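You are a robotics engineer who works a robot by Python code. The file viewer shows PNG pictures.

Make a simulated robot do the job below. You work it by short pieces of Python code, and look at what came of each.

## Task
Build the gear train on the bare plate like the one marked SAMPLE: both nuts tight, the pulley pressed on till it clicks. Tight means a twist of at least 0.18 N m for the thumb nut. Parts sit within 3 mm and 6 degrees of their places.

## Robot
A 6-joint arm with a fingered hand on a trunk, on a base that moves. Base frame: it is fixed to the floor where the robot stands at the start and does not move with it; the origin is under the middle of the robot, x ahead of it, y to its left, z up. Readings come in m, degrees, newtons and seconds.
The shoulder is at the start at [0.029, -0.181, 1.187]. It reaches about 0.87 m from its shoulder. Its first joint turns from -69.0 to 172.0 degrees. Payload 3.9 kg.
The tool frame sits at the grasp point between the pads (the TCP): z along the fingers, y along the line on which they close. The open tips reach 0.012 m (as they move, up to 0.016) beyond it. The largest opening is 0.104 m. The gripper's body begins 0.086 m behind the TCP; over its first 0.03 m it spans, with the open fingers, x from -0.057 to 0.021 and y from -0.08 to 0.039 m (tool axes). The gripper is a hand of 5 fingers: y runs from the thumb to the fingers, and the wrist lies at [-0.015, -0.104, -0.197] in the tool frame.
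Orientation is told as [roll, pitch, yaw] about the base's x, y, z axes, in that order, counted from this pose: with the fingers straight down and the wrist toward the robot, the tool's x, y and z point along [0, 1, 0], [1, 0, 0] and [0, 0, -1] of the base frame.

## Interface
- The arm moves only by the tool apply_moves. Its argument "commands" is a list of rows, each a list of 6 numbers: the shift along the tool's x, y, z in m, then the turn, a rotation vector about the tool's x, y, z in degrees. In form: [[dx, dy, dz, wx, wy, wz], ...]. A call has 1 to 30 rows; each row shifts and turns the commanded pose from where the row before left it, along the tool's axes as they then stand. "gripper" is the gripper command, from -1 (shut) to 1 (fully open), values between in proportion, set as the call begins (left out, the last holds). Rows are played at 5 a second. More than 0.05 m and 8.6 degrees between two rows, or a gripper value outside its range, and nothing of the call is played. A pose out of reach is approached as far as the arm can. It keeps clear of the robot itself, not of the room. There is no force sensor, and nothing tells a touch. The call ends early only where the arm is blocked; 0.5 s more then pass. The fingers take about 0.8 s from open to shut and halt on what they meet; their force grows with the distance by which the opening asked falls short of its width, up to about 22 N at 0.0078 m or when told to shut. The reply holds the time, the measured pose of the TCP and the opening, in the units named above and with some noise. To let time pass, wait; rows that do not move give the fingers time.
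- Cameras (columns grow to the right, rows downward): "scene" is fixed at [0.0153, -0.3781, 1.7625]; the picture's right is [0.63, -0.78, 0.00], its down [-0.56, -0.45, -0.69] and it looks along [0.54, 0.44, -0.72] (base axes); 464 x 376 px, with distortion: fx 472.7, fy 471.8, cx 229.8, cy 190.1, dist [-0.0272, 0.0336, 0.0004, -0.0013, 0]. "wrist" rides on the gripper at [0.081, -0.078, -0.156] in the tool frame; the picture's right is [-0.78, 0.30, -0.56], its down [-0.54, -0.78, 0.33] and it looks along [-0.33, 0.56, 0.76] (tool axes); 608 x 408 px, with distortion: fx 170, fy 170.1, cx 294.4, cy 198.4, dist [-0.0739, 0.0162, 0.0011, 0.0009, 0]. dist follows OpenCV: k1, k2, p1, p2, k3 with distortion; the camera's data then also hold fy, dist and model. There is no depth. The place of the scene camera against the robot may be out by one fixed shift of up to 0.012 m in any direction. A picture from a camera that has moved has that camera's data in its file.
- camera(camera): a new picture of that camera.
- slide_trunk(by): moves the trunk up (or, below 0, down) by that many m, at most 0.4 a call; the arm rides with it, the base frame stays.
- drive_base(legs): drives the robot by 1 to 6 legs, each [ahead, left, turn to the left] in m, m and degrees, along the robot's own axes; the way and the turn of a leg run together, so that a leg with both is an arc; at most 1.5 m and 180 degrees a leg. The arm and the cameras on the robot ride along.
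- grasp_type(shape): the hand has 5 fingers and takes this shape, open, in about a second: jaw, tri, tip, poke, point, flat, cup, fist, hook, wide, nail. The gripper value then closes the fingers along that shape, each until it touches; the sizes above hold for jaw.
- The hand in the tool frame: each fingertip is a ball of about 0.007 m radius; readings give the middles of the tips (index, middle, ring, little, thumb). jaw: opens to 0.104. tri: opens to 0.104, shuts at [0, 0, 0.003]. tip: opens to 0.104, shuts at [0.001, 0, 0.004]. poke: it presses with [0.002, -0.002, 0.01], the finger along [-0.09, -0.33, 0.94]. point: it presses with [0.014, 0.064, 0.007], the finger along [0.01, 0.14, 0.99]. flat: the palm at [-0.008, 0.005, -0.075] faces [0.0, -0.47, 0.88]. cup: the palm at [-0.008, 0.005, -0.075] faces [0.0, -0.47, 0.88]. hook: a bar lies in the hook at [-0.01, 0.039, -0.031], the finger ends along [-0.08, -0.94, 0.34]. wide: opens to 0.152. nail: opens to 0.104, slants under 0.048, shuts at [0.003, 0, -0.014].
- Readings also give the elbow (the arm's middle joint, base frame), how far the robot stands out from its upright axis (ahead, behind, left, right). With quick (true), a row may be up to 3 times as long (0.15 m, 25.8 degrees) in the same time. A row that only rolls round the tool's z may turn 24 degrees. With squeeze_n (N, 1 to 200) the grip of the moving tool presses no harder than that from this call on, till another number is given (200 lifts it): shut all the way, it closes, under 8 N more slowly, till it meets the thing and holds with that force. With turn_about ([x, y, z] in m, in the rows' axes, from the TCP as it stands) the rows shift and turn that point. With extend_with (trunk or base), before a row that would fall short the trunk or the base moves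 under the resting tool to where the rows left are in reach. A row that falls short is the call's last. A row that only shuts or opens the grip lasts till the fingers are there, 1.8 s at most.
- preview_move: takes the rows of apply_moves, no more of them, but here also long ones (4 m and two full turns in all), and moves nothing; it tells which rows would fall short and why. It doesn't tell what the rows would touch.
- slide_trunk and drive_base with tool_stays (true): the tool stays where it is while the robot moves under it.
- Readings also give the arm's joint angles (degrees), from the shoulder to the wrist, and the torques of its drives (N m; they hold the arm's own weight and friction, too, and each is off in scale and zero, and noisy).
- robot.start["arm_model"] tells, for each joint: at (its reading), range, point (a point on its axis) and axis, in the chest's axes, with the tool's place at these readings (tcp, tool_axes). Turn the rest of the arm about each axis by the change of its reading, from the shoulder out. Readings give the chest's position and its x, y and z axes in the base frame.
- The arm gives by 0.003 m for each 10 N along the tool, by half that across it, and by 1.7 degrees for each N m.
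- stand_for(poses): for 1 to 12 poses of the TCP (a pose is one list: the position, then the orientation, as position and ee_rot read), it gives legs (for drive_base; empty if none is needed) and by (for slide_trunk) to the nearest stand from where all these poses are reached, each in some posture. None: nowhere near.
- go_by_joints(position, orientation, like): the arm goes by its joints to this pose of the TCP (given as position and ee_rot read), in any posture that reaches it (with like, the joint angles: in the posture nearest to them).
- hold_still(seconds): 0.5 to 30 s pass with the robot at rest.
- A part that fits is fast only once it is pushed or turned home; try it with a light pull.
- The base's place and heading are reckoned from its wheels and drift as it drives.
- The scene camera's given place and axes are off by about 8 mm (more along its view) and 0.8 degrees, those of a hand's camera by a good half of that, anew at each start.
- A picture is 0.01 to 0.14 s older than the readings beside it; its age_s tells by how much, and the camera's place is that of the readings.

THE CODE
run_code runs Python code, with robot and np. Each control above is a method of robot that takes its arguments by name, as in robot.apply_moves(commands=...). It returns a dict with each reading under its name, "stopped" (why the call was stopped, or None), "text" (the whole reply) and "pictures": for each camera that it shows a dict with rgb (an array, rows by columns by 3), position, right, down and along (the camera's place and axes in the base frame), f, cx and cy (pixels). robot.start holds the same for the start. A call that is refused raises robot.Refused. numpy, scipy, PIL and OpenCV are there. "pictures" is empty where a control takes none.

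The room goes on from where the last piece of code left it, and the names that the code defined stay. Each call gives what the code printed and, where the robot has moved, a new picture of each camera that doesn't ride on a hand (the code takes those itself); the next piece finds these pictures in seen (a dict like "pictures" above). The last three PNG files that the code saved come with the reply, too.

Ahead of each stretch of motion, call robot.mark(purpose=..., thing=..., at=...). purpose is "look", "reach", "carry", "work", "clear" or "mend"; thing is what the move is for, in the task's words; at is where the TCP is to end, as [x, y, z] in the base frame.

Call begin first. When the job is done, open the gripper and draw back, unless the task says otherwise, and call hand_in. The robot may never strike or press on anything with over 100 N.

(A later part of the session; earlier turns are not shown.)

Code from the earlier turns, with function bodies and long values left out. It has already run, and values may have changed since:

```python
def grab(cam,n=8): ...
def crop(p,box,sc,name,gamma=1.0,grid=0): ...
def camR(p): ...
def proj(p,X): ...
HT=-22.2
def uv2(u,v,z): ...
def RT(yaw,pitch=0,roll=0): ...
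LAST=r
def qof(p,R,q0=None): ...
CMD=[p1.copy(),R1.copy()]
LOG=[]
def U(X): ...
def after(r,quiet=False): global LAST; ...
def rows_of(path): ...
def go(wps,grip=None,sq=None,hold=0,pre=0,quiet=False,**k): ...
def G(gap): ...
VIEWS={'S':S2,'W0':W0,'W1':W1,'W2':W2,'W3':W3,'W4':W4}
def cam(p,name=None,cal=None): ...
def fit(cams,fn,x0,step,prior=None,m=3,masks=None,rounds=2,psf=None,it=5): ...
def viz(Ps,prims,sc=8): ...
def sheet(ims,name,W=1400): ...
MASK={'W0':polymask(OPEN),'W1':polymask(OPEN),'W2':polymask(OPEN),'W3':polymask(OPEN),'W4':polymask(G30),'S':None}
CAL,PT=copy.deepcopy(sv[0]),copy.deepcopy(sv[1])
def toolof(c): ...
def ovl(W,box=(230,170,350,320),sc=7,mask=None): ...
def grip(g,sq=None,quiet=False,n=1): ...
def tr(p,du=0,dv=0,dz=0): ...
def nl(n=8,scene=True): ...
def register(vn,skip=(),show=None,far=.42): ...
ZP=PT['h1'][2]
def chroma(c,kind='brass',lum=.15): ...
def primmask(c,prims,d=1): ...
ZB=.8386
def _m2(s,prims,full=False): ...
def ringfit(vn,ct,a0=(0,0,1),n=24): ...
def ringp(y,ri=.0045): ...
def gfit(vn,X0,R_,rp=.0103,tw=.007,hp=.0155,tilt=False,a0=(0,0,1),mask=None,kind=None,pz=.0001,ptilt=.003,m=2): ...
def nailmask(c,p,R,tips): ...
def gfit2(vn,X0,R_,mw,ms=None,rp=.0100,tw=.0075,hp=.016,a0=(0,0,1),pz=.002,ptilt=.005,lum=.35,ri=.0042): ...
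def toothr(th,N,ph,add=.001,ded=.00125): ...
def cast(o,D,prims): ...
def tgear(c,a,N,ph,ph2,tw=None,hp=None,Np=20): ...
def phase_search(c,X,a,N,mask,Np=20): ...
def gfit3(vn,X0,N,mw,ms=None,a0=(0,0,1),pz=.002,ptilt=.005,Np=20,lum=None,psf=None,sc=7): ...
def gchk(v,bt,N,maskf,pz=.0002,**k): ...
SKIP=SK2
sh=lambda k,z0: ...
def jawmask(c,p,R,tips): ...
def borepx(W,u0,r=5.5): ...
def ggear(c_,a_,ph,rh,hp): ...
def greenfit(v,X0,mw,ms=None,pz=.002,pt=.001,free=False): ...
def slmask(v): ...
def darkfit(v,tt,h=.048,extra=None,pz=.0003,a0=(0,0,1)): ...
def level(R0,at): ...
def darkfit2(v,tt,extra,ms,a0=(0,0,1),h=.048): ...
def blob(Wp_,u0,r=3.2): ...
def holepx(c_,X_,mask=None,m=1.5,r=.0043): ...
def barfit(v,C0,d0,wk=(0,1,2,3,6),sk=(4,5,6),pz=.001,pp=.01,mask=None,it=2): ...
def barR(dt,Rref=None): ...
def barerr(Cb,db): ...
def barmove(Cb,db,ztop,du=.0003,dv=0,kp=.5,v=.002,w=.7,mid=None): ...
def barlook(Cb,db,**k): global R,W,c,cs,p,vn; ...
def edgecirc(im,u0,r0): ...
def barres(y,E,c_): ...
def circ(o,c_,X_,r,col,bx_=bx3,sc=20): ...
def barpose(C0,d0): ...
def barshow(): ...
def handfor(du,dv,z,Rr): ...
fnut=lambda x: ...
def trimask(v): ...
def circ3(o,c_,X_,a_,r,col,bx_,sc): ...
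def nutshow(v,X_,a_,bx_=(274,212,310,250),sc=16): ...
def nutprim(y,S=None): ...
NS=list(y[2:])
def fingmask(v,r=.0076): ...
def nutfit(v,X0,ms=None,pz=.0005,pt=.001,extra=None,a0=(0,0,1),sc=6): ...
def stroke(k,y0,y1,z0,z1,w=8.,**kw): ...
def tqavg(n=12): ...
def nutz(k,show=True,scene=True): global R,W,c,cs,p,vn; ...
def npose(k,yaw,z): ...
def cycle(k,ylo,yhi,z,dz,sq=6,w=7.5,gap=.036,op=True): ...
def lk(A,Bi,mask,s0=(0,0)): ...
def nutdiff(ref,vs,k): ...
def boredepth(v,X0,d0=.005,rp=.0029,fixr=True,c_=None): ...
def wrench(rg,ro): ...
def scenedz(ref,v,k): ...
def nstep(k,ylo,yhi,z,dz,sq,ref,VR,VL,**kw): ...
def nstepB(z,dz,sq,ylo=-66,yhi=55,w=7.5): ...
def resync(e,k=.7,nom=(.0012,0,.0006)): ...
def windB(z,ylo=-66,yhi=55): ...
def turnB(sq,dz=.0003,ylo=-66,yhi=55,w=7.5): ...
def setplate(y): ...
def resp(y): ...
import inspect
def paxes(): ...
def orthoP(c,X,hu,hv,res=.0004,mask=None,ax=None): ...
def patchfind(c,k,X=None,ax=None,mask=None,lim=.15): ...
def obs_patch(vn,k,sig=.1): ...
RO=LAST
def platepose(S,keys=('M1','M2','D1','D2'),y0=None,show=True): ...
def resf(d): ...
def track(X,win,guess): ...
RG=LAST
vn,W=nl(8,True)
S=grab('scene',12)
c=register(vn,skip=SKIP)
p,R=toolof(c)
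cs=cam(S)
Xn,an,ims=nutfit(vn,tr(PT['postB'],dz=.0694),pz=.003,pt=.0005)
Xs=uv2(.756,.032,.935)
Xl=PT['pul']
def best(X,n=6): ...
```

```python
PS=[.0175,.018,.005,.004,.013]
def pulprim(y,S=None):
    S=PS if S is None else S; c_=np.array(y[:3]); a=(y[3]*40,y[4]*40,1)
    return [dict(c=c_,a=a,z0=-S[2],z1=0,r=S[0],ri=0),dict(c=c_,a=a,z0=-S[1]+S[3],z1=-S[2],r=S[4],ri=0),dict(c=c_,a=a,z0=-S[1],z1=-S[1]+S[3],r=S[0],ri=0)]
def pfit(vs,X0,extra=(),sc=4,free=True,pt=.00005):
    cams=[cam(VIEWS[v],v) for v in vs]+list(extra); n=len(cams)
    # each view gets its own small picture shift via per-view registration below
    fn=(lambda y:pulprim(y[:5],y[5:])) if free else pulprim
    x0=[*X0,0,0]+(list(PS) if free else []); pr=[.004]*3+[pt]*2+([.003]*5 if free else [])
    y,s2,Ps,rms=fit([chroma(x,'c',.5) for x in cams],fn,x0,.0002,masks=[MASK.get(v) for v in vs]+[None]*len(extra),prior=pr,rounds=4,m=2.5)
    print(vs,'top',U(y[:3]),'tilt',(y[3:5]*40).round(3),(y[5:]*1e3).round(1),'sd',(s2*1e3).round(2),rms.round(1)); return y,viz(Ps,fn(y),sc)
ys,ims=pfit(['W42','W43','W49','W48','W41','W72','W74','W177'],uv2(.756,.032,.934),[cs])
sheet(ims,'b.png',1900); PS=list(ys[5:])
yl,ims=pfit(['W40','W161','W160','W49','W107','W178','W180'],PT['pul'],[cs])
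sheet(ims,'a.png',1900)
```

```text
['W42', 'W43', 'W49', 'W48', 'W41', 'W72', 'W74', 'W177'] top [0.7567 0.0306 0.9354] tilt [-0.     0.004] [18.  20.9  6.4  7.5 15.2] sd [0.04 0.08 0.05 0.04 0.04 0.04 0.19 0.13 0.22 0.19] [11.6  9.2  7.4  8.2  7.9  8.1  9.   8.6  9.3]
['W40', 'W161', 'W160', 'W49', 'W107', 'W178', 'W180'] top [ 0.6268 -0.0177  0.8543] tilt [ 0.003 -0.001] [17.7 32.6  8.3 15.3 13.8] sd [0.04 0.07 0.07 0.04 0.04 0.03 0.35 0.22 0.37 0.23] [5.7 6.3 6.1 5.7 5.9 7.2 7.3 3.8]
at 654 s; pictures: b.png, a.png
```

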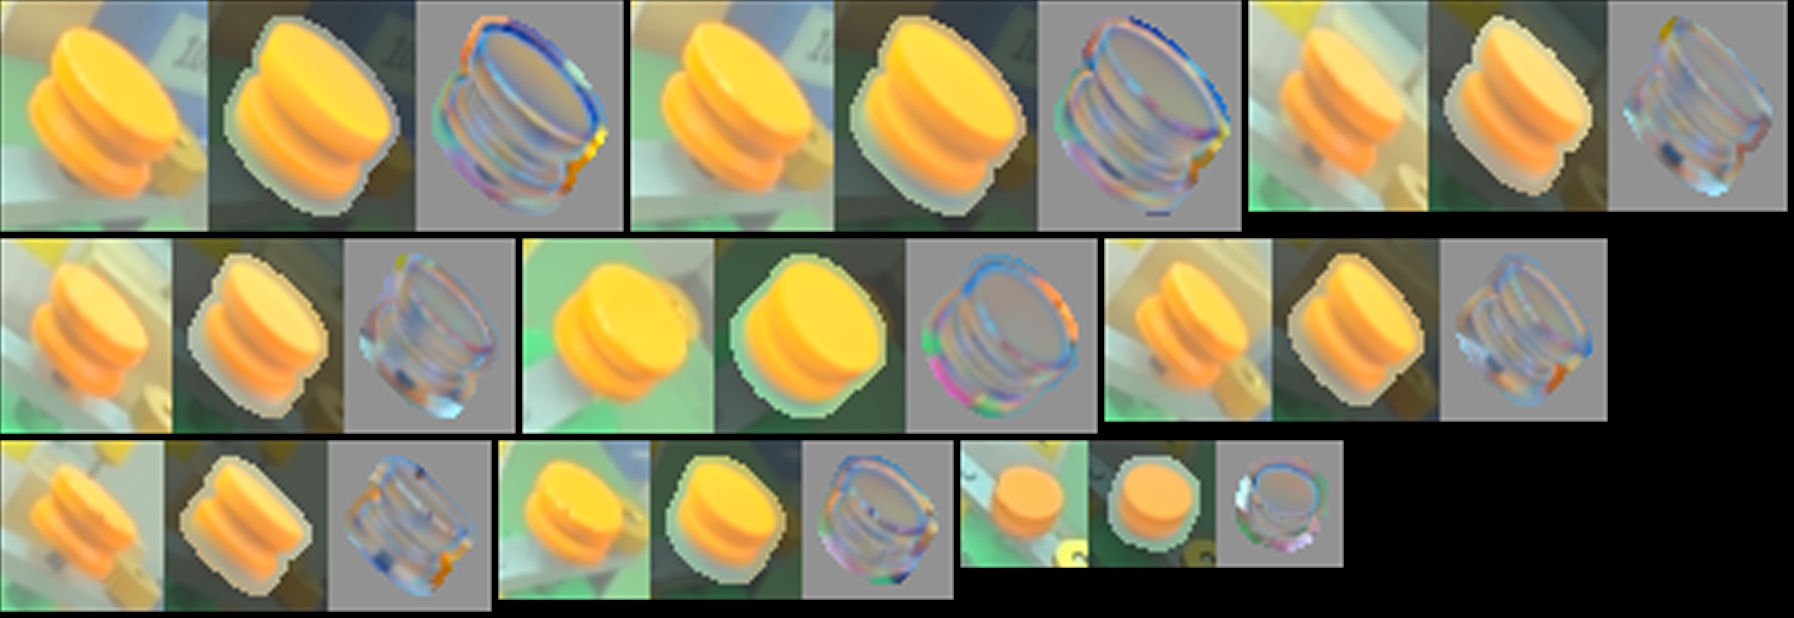

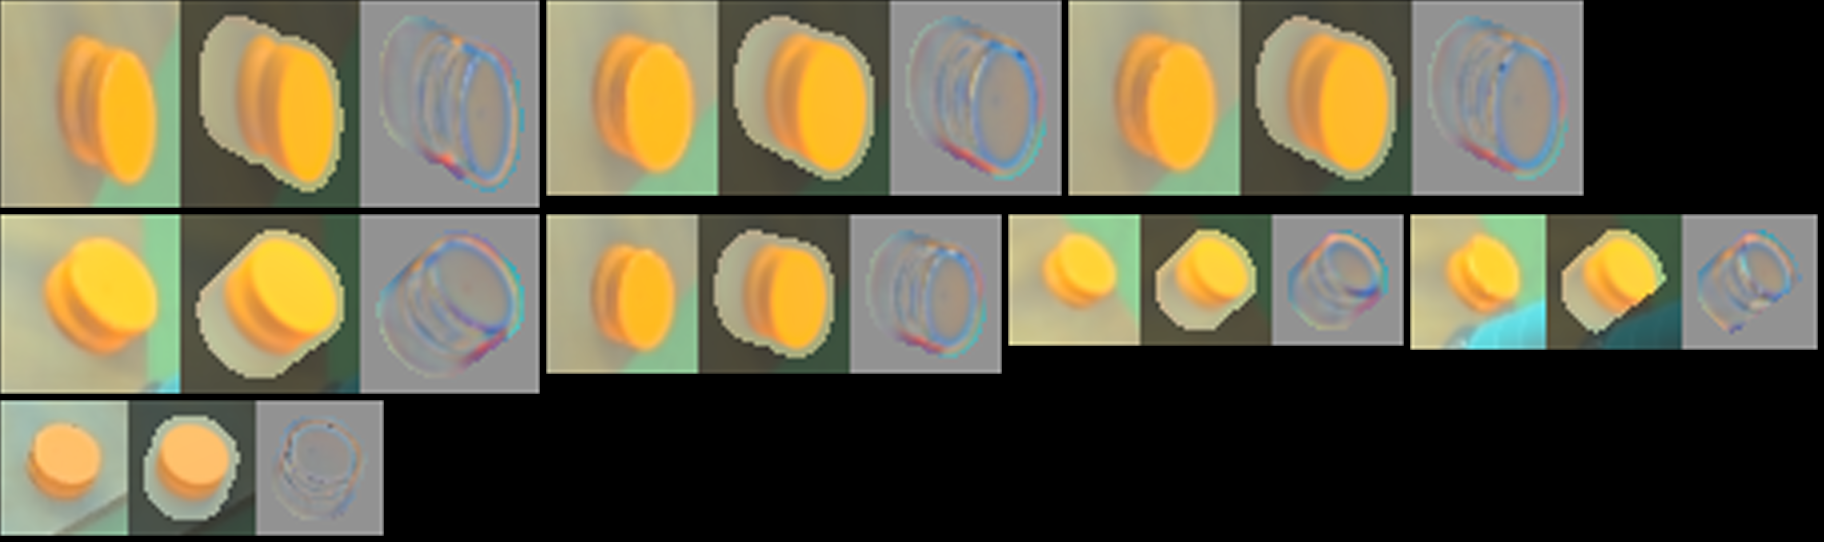

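```python
PS=[.018,.016,.0045,.0045,.0135]
ys,ims=pfit(['W42','W43','W49','W48','W41','W72','W74','W177'],uv2(.7567,.0306,.9354),[cs],free=False)
sheet(ims,'b.png',1900)
yl,ims=pfit(['W40','W161','W160','W49','W107','W178','W180'],uv2(.6268,-.0177,.8543),[cs],free=False)
print('loose top over board',(yl[2]-ZB)*1e3,'sample top over plate',(ys[2]-ZP)*1e3)
for vs in (['W42','W43'],['W49','W48'],['W41'],['W72','W74'],['W177']):
    y_,_=pfit(vs,ys[:3],[cs],free=False)
# sample nut B in the same views
cams=[cam(VIEWS[v],v) for v in ['W41','W177','W72','W74']]+[cs]
ms=[primmask(c_,pulprim(ys),1) for c_ in cams]
y,s2,Ps,rms=fit([chroma(x,'c',.3) for x in cams],nutprim,[*PT['sn2'],0,0],.0002,masks=ms,prior=[.003,.003,.003,.00005,.00005],rounds=3,m=2); print('sample nutB top',U(y[:3]),(y[2]-ZP)*1e3,rms)
sheet(ims+viz(Ps,nutprim(y),4),'a.png',1900)
print(NS)
```

```text
['W42', 'W43', 'W49', 'W48', 'W41', 'W72', 'W74', 'W177'] top [0.7565 0.0308 0.9351] tilt [-0.001  0.009] [] sd [0.04 0.08 0.04 0.04 0.04] [10.9  8.6  7.7  8.   7.3  7.4  7.7  8.4  9. ]
['W40', 'W161', 'W160', 'W49', 'W107', 'W178', 'W180'] top [ 0.6269 -0.0178  0.8541] tilt [ 0.004 -0.002] [] sd [0.05 0.07 0.07 0.04 0.04] [6.5 7.1 6.9 6.5 6.4 7.8 7.  4.4]
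loose top over board 15.474485959032226 sample top over plate 82.84638329486316
['W42', 'W43'] top [0.7565 0.0307 0.9347] tilt [0.001 0.003] [] sd [0.07 0.18 0.08 0.04 0.04] [9.5 9.  8.7]
['W49', 'W48'] top [0.7561 0.0307 0.9352] tilt [-0.002  0.003] [] sd [0.19 0.14 0.09 0.05 0.05] [7.7 8.2 8.8]
['W41'] top [0.7566 0.0303 0.9347] tilt [0.001 0.002] [] sd [0.08 0.15 0.11 0.05 0.05] [7.2 8.3]
['W72', 'W74'] top [0.7565 0.0306 0.9351] tilt [-0.001  0.004] [] sd [0.13 0.18 0.08 0.05 0.05] [7.5 8.  8.9]
['W177'] top [0.7568 0.0304 0.9358] tilt [0.    0.001] [] sd [0.13 0.21 0.16 0.05 0.05] [8.1 9.3]
sample nutB top [ 0.7597 -0.0104  0.9223] 70.07509001717438 [5.1052 4.8198 3.9176 5.0948 8.2823]
[np.float64(0.012416115774775435), np.float64(0.010066515518225261), np.float64(0.0041122618072553865)]
at 654 s; pictures: b.png, a.png
```

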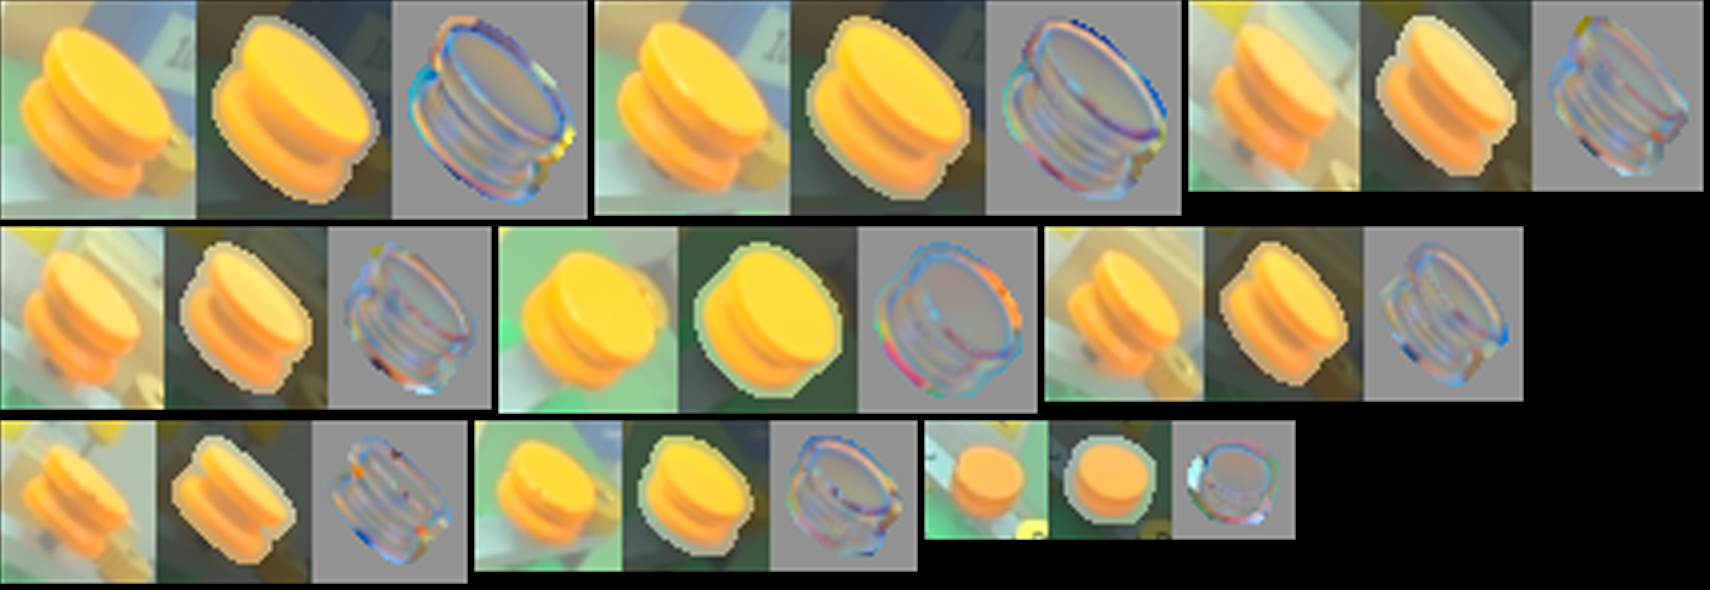

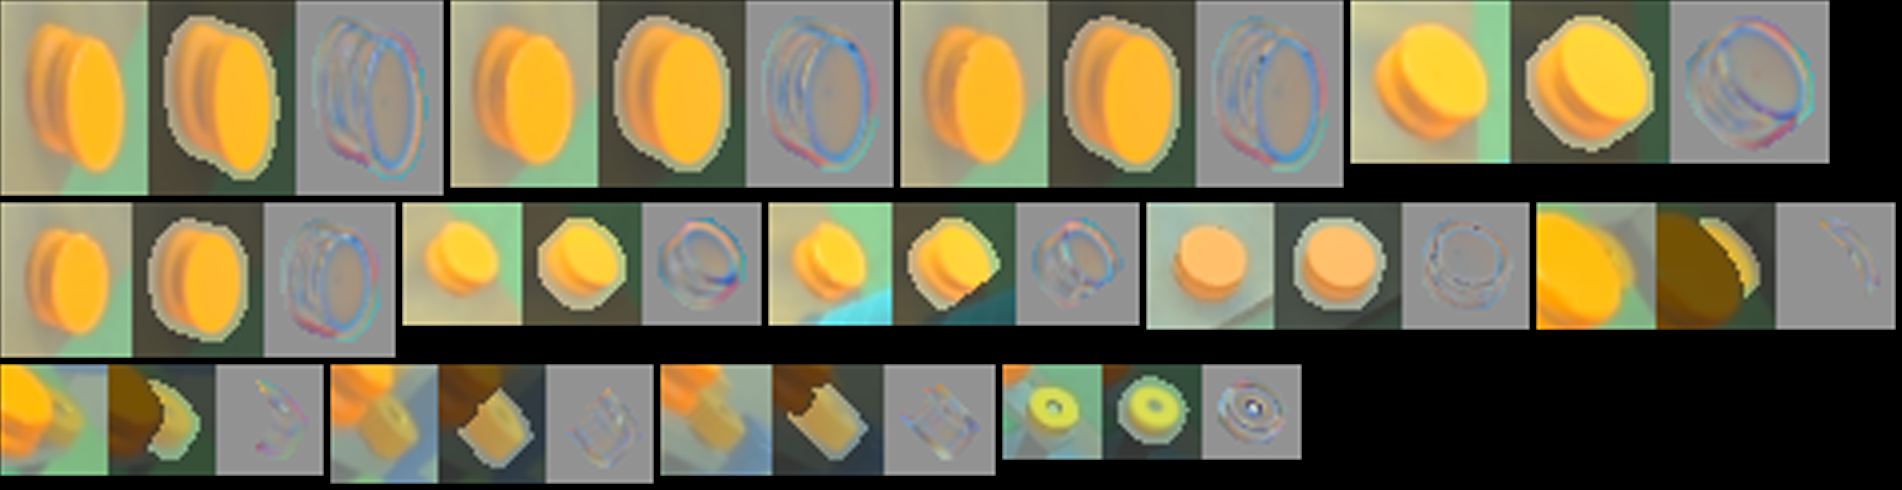

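```python
PT['pul']=yl[:3].copy(); PULS=ys[:3].copy()
for yaw in(-60,-55,-50,-45,-40,-30):
    print(yaw,[qof(X,RT(yaw)) for X in(tr(PT['pul'],dz=-.001),tr(PT['pul'],dz=.03),tr(PT['drum'],dz=.081),tr(PT['drum'],dz=.12))])
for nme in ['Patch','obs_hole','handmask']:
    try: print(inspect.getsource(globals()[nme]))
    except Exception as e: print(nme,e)
```

```text
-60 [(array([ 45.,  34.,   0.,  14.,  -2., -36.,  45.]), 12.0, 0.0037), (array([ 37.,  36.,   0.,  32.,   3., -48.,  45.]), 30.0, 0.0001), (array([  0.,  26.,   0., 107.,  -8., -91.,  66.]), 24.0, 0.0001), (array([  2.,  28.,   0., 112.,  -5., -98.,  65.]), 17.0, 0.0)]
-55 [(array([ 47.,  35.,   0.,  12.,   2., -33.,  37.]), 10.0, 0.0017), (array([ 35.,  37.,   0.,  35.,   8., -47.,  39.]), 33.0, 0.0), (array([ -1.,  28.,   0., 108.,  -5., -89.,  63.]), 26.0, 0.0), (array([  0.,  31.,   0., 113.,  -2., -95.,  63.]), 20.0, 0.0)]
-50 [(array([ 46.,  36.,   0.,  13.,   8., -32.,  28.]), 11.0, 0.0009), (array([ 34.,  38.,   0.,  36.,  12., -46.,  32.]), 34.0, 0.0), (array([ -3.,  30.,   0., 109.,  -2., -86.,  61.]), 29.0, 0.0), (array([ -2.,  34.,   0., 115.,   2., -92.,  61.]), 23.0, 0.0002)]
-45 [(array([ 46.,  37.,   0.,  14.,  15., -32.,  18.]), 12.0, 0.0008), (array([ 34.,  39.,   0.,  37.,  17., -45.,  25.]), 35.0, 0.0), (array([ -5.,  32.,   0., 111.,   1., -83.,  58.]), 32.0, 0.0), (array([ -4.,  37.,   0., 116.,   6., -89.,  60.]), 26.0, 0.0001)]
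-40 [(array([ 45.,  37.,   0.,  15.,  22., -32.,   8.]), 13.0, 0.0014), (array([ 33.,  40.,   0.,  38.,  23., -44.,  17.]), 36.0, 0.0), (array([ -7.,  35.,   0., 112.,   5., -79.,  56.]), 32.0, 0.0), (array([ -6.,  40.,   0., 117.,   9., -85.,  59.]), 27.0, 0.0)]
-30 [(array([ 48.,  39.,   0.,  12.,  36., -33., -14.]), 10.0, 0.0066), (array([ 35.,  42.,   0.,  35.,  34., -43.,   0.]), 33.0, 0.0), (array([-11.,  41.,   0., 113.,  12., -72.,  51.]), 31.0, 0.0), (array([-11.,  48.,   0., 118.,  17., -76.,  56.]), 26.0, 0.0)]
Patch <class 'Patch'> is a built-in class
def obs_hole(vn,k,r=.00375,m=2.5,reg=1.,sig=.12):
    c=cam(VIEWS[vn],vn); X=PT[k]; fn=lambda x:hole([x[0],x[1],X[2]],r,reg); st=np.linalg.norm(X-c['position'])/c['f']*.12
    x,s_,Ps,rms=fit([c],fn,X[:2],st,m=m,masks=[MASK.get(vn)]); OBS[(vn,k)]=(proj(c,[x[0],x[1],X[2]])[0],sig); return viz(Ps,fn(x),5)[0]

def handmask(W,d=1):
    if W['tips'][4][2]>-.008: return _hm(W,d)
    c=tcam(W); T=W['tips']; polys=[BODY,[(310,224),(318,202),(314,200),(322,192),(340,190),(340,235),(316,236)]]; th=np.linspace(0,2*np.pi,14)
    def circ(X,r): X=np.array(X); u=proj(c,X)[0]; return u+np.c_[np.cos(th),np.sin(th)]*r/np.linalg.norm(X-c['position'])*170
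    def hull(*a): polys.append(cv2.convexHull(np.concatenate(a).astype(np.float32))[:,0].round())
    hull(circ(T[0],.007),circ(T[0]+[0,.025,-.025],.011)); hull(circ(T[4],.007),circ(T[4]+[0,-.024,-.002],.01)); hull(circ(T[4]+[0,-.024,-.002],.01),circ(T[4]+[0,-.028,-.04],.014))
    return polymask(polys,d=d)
at 654 s; pictures: none, as the robot has not moved
```

```python
for yaw in(-55,-50,-45):
  for dz in(-.001,-.008):
    path=[(tr(CMD[0],dz=.025),CMD[1]),(tr(PT['pul'],dz=.06),RT(yaw)),(tr(PT['pul'],dz=.02),RT(yaw)),(tr(PT['pul'],dz=dz),RT(yaw))]
    print(yaw,dz,robot.preview_move(commands=rows_of(path))['text'][:700])
print(robot.stand_for(poses=[[*tr(PT['pul'],dz=-.002),0,0,-50+HT]]))
for i,(p_,R_,r_) in enumerate(LOG):
    if r_['joint angles'][3]<45: print(i,U(np.array(r_['position'])).round(3),r_['joint angles'],r_['chest position'],(U(np.array(r_['position'])-p_)*1e3).round(1))
```

```text
-55 -0.001 every row is in reach
fingertips at the last pose, as now bent (base frame): [[0.589, -0.277, 0.85], [0.572, -0.281, 0.85], [0.549, -0.252, 0.91], [0.537, -0.253, 0.917], [0.568, -0.226, 0.851]]
-55 -0.008 would fall short: row 4 (row 4: the arm is stretched; short by 0.007 m and 0.0 degrees; the last pose is in reach with the trunk moved by -0.1 m; with extend_with the robot looks for a place from which the rows are in reach)
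fingertips at the last pose, as now bent (base frame): [[0.589, -0.277, 0.843], [0.572, -0.281, 0.843], [0.549, -0.252, 0.903], [0.537, -0.253, 0.91], [0.568, -0.226, 0.844]]
-50 -0.001 every row is in reach
fingertips at the last pose, as now bent (base frame): [[0.591, -0.276, 0.85], [0.574, -0.281, 0.85], [0.549, -0.254, 0.91], [0.537, -0.257, 0.917], [0.566, -0.226, 0.851]]
-50 -0.008 would fall short: row 4 (row 4: the arm is stretched; short by 0.006 m and 0.0 degrees; the last pose is in reach with the trunk moved by -0.1 m; with extend_with the robot looks for a place from which the rows are in reach)
fingertips at the last pose, as now bent (base frame): [[0.591, -0.276, 0.843], [0.574, -0.281, 0.843], [0.549, -0.254, 0.903], [0.537, -0.257, 0.91], [0.566, -0.226, 0.844]]
-45 -0.001 every row is in reach
fingertips at the last pose, as now bent (base frame): [[0.593, -0.274, 0.85], [0.577, -0.281, 0.85], [0.549, -0.256, 0.91], [0.537, -0.26, 0.917], [0.564, -0.227, 0.851]]
-45 -0.008 would fall short: row 4 (row 4: the arm is stretched; short by 0.005 m and 0.0 degrees; the last pose is in reach with the trunk moved by -0.1 m; with extend_with the robot looks for a place from which the rows are in reach)
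fingertips at the last pose, as now bent (base frame): [[0.593, -0.274, 0.843], [0.577, -0.281, 0.843], [0.549, -0.256, 0.903], [0.537, -0.26, 0.91], [0.564, -0.227, 0.844]]
{'stopped': None, 'text': 'legs: [[0.075, -0.075, 0.0]]\nby: -0.1', 'legs': [[0.075, -0.075, 0.0]], 'by': -0.1, 'pictures': {}}
120 [0.782 0.568 0.88 ] [44.2, -10.5, 0.0, 42.3, -4.6, -50.1, -4.7] [0.3134, 0.5455, 1.339] [2.  0.  0.2]
121 [0.783 0.568 0.852] [47.1, -10.0, 0.0, 31.6, -4.4, -42.2, -4.0] [0.3134, 0.5455, 1.339] [ 1.1 -1.5  0.6]
122 [0.783 0.568 0.851] [47.0, -10.0, 0.0, 31.7, -4.4, -42.2, -4.0] [0.3135, 0.5455, 1.339] [ 1.  -1.5  0.3]
123 [0.784 0.568 0.881] [44.4, -10.6, 0.0, 42.3, -4.7, -50.3, -4.6] [0.3133, 0.5455, 1.339] [ 1.6 -1.3  0.1]
at 654 s; pictures: scene
```

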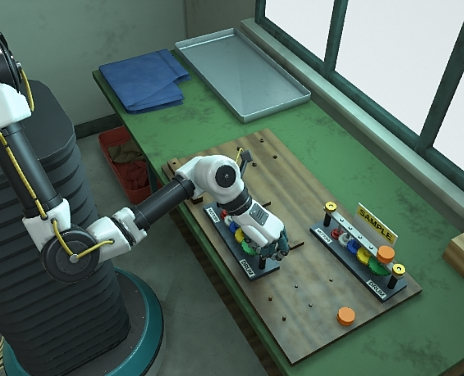

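```python
PC=np.array([-.0002,-.0003,0]); YP=-50; Rp=RT(YP)
pg=tr(PT['pul'],-.0012,0,-.0010-.0006)-Rp@PC
robot.mark(purpose='reach',thing='pulley',at=pg.tolist())
go([(tr(CMD[0],dz=.026),CMD[1],.012),(uv2(.565,.11,.946),RT(-52),.03),(tr(pg,dz=.062),Rp,.035)],grip=G(.050))
r=robot.slide_trunk(by=-.032); CMD[0]=tr(CMD[0],dz=-.032); after(r); print(r['chest position'],r['chest axes'])
vn,W=nl(8,True); c=cam(W,vn); p,R=toolof(c); W['S']=grab('scene',8); cs=cam(W['S'])
yw,ims=pfit([vn],PT['pul'],free=False); print('pulley in tool',(R.T@(yw[:3]-p)*1e3).round(1),'tool',U(p),'cmd',U(CMD[0]))
sheet([ovl(W),crop(W['S'],(290,250,390,345),9,None,.7,10)]+ims,'a.png',1900)
```

```text
t 656.6 uvz [ 0.6286 -0.0172  0.9148] rpy [0.1, 0.2, -72.6] err mm [2.6 0.7 0.3] deg [ 0.22  0.05 -0.4 ] gap 0.0493 q [29.8, 40.9, 0.0, 48.6, 14.0, -54.6, 35.6] 
t 657.7 uvz [ 0.6274 -0.0166  0.8833] rpy [0.1, 0.1, -72.6] err mm [1.3 1.3 0.8] deg [ 0.14 -0.01 -0.4 ] gap 0.0493 q [29.0, 41.2, 0.0, 49.5, 14.5, -54.6, 36.0] 
[0.3129, 0.5432, 1.3094] [[0.9483, -0.3173, -0.0069], [0.3173, 0.9483, 0.004], [0.0053, -0.006, 1.0]]
W187 tips [[9.6, 31.6, 4.0], [-9.3, 32.6, 4.0], [0.0, -33.3, 3.4]]
['W187'] top [ 0.6261 -0.0183  0.8528] tilt [-0.    -0.001] [] sd [0.11 0.18 0.29 0.05 0.05] [6.6]
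pulley in tool [-0.7  0.6 30.5] tool [ 0.6262 -0.0175  0.8833] cmd [ 0.626  -0.0179  0.8825]
at 658 s; pictures: scene, a.png
```

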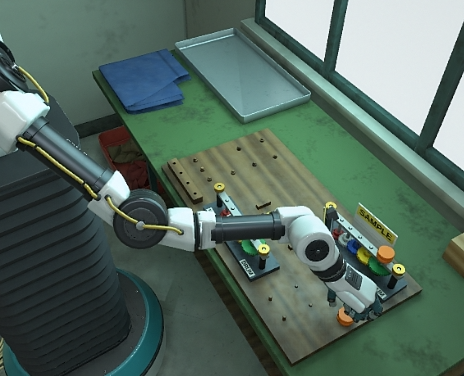

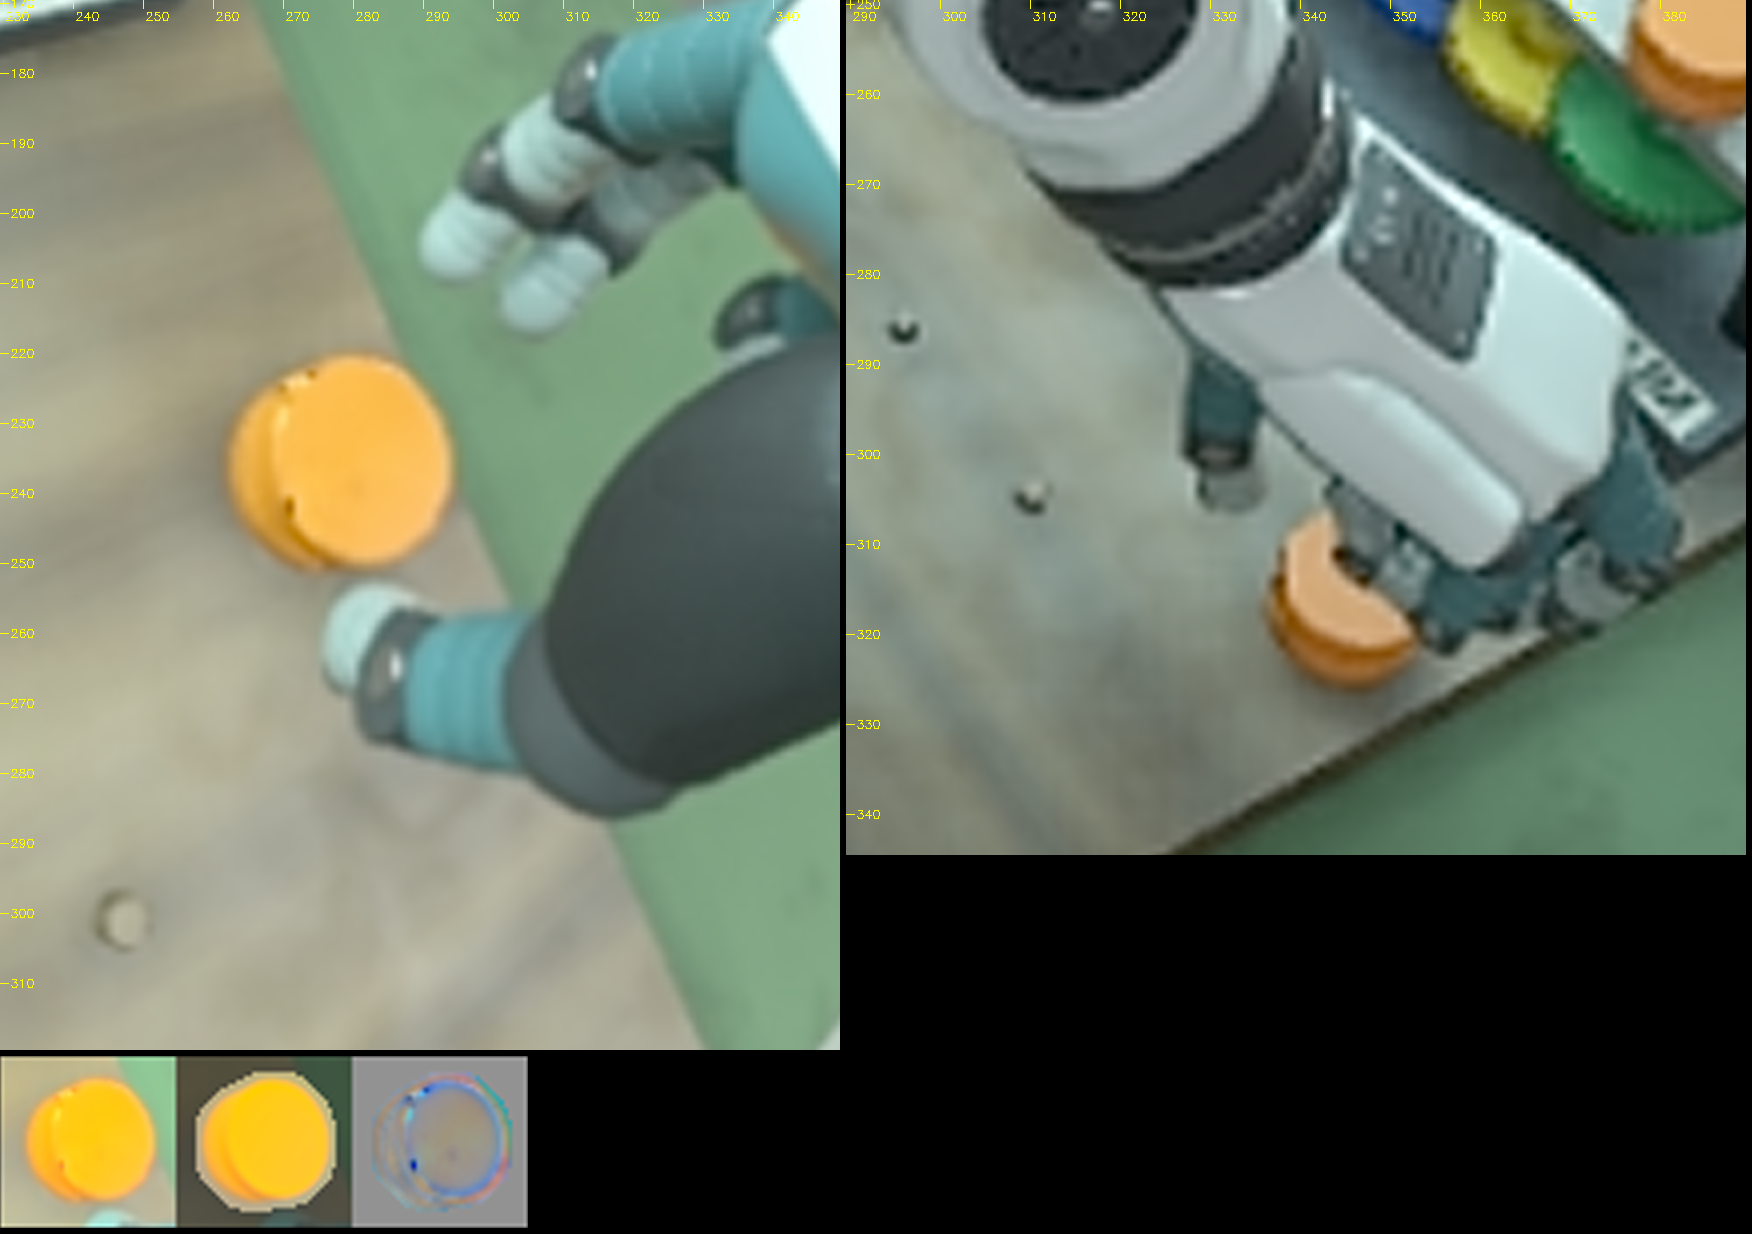

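```python
PS=[.0179,.016,.0045,.0045,.0135]
def pulfit(v,X0,ms=None,pz=.0005,pt=.001,a0=(0,0,1),sc=6,extra=None,quiet=False):
    W_=VIEWS[v]; c_=cam(W_,v); p_,R_=toolof(c_); cams=[c_]+([cam(W_['S'])] if ms is not None else []); m=trimask(v)|fingmask(v,.0072); m=m if extra is None else m|extra
    y,s2,Ps,rms=fit([chroma(x,'c',.5) for x in cams],pulprim,[*X0,a0[0]/40,a0[1]/40],.0002,masks=[m,ms],prior=[.003,.003,pz,pt,pt],rounds=3,m=2.5)
    a_=np.r_[y[3:]*40,1]; a_/=np.linalg.norm(a_)
    if not quiet: print('pulley top in tool',(R_.T@(y[:3]-p_)*1e3).round(1),'axis',U(a_).round(3),'in tool',(R_.T@a_).round(3),'uvz',U(y[:3]),'sd',(s2*1e3).round(2),rms.round(1))
    return y[:3],a_,viz(Ps,pulprim(y),sc)
Xp_,ap,ims=pulfit(vn,PT['pul'],pz=.00005,pt=.00005)
pt=CMD[0]+np.r_[(Xp_-R@PC-p)[:2]*.7,-.0300]
go([(np.r_[pt[:2],CMD[0][2]-.018],CMD[1],.012),(pt,CMD[1],.007)],hold=1)
RO=LAST
vn,W=nl(8,True); c=cam(W,vn); p,R=toolof(c); W['S']=grab('scene',8); cs=cam(W['S'])
Xp_,ap,ims=pulfit(vn,PT['pul'],pz=.00005,pt=.00005); Xq,aq,ims2=pulfit(vn,PT['pul'],pz=.003,pt=.001); print('tool',U(p),'cmd',U(CMD[0]),W['tq'])
sheet([ovl(W),crop(W['S'],(290,250,390,345),9,None,.7,10)]+ims+ims2,'a.png',1900)
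```

```text
pulley top in tool [-0.1  0.1 29.3] axis [-0.    -0.001  1.   ] in tool [-0. -0. -1.] uvz [ 0.6262 -0.0175  0.8541] sd [0.07 0.08 0.05 0.05 0.05] [6.6]
t 659.3 uvz [ 0.6274 -0.0172  0.8531] rpy [0.1, 0.2, -72.6] err mm [1.2 0.8 0.6] deg [ 0.22  0.05 -0.4 ] gap 0.0493 q [31.9, 38.8, 0.0, 40.9, 12.3, -48.3, 34.6] 
W188 tips [[9.6, 31.6, 4.0], [-9.3, 32.6, 4.0], [0.0, -33.3, 3.4]]
pulley top in tool [-1.2  0.7 -0.5] axis [ 0.    -0.001  1.   ] in tool [ 0.002 -0.001 -1.   ] uvz [ 0.6269 -0.0191  0.8541] sd [0.06 0.07 0.05 0.05 0.05] [5.8]
pulley top in tool [-0.8  0.3 -2.1] axis [-0.008 -0.058  0.998] in tool [-0.041  0.038 -0.998] uvz [ 0.6269 -0.0185  0.8557] sd [0.12 0.17 0.27 0.19 0.19] [5.6]
tool [ 0.6273 -0.0178  0.8536] cmd [ 0.6262 -0.018   0.8525] [9.28, 12.25, 1.59, 5.76, -1.39, 0.7, 0.06]
at 659 s; pictures: scene, a.png
```

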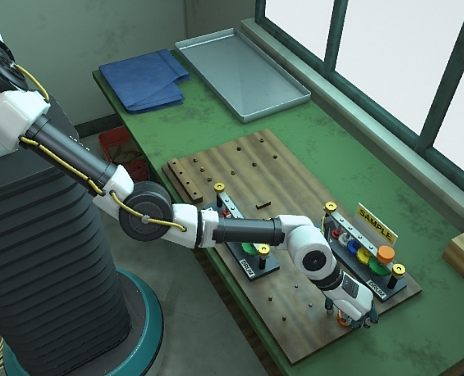

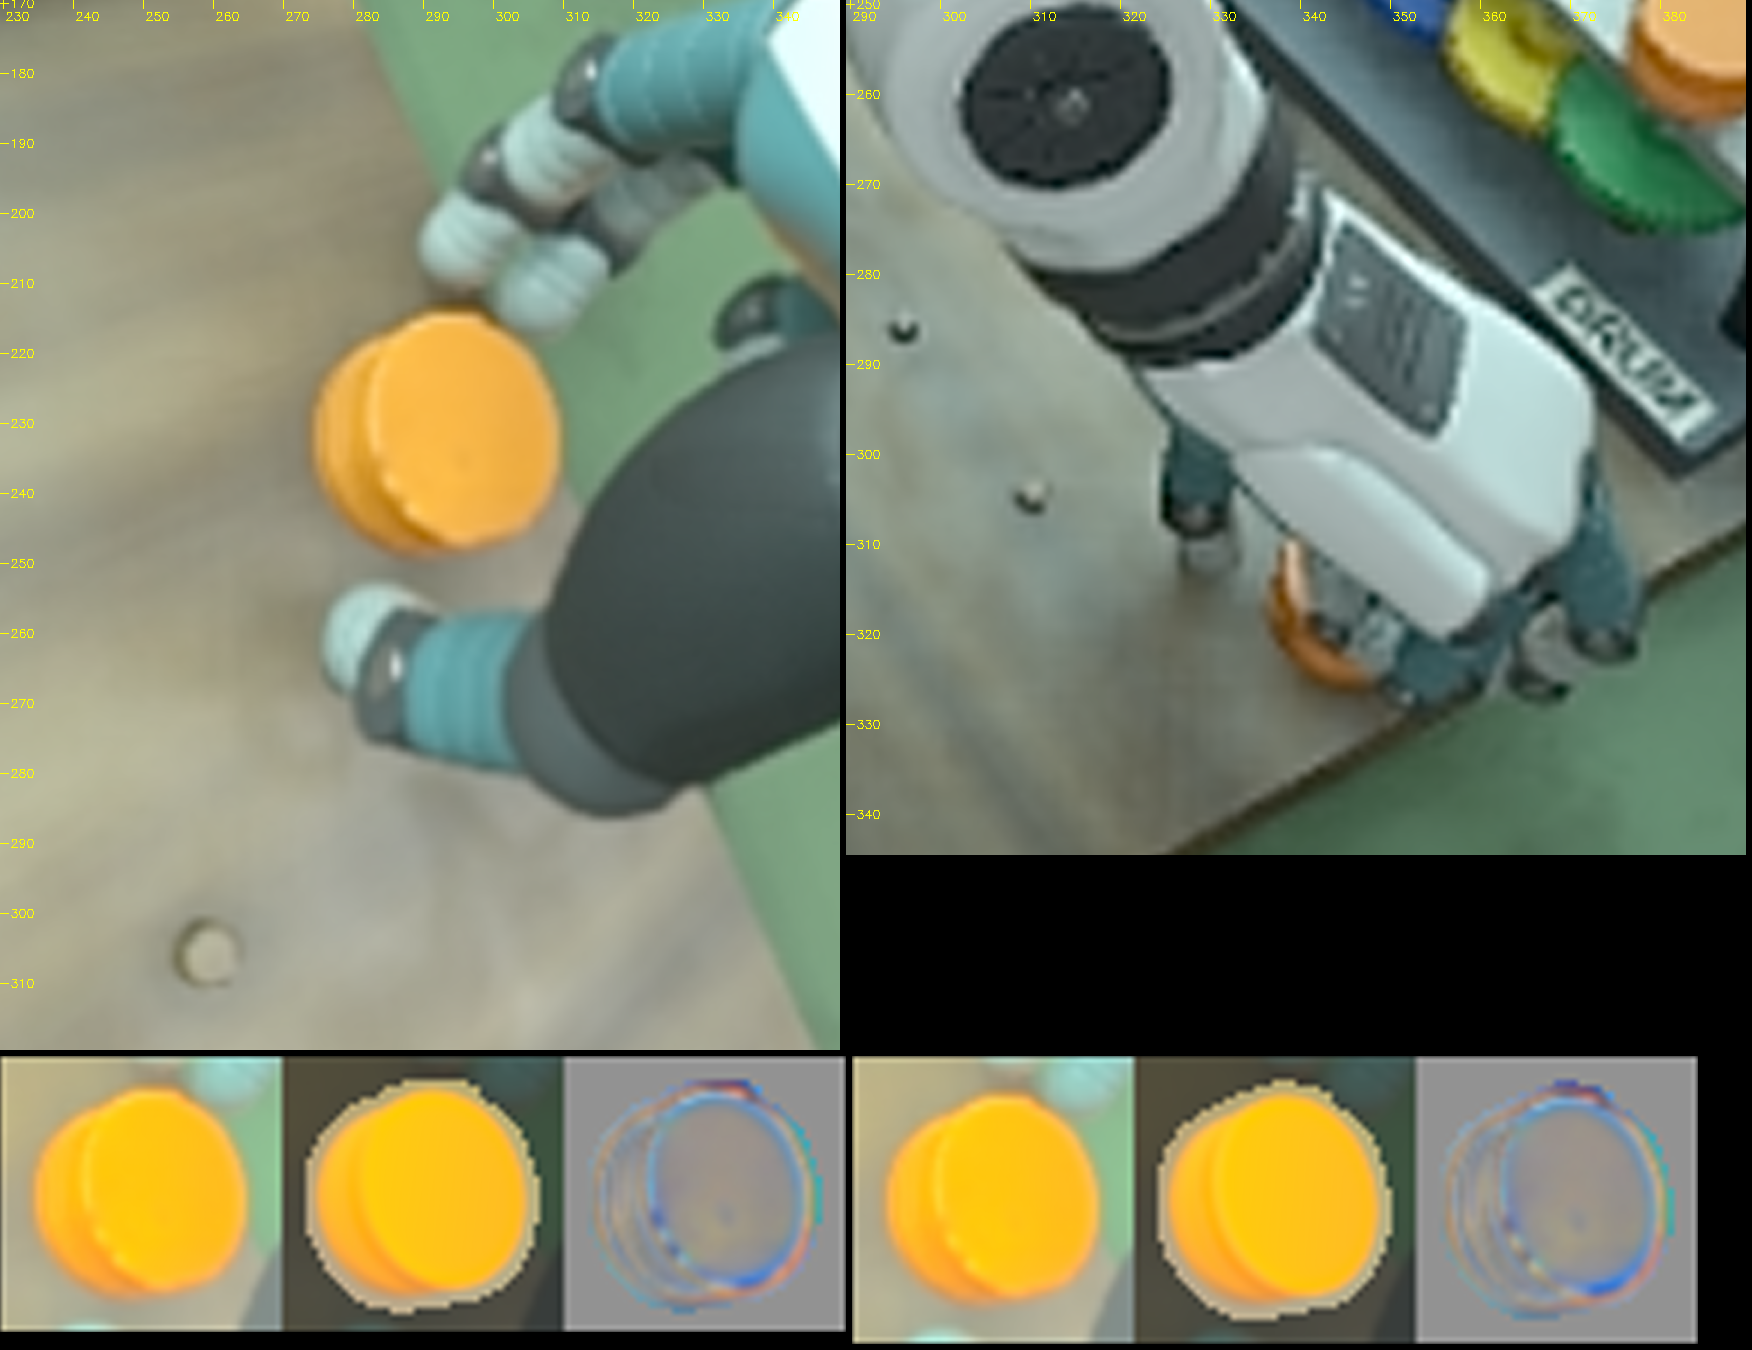

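```python
VREF=vn
grip(-1,7)
vn,W=nl(8,True); c=cam(W,vn); p,R=toolof(c); W['S']=grab('scene',8); cs=cam(W['S'])
Xp_,ap,ims=pulfit(vn,PT['pul'],pz=.00005,pt=.00005); Xq,aq,ims2=pulfit(vn,PT['pul'],pz=.003,pt=.001); print('tool',U(p),'cmd',U(CMD[0]),W['tq'])
sheet([ovl(VIEWS[VREF],(255,190,335,270),11),ovl(W,(255,190,335,270),11),crop(VIEWS[VREF]['S'],(320,295,380,340),12,None,.7,10),crop(W['S'],(320,295,380,340),12,None,.7,10)]+ims2,'a.png',1900)
```

```text
t 660.6 uvz [ 0.6279 -0.0172  0.8535] rpy [0.1, 0.1, -72.6] err mm [1.6 0.8 1. ] deg [ 0.14 -0.01 -0.4 ] gap 0.0293 q [32.1, 38.7, 0.0, 40.7, 12.3, -48.2, 34.5] 
W189 tips [[8.0, 22.1, 4.2], [-8.2, 20.6, 3.7], [0.3, -24.8, 2.5]]
pulley top in tool [-1.  -0.8 -0.1] axis [-0.    -0.001  1.   ] in tool [ 0.002 -0.001 -1.   ] uvz [ 0.6264 -0.0179  0.8541] sd [0.07 0.08 0.05 0.05 0.05] [5.8]
pulley top in tool [-1.3 -0.5 -0.2] axis [-0.003 -0.043  0.999] in tool [-0.028  0.03  -0.999] uvz [ 0.6264 -0.0183  0.8542] sd [0.13 0.16 0.26 0.21 0.2 ] [5.5]
tool [ 0.6277 -0.0178  0.8539] cmd [ 0.6262 -0.018   0.8525] [9.35, 11.39, 1.79, 5.17, -1.41, 0.74, -0.03]
at 661 s; pictures: scene, a.png
```

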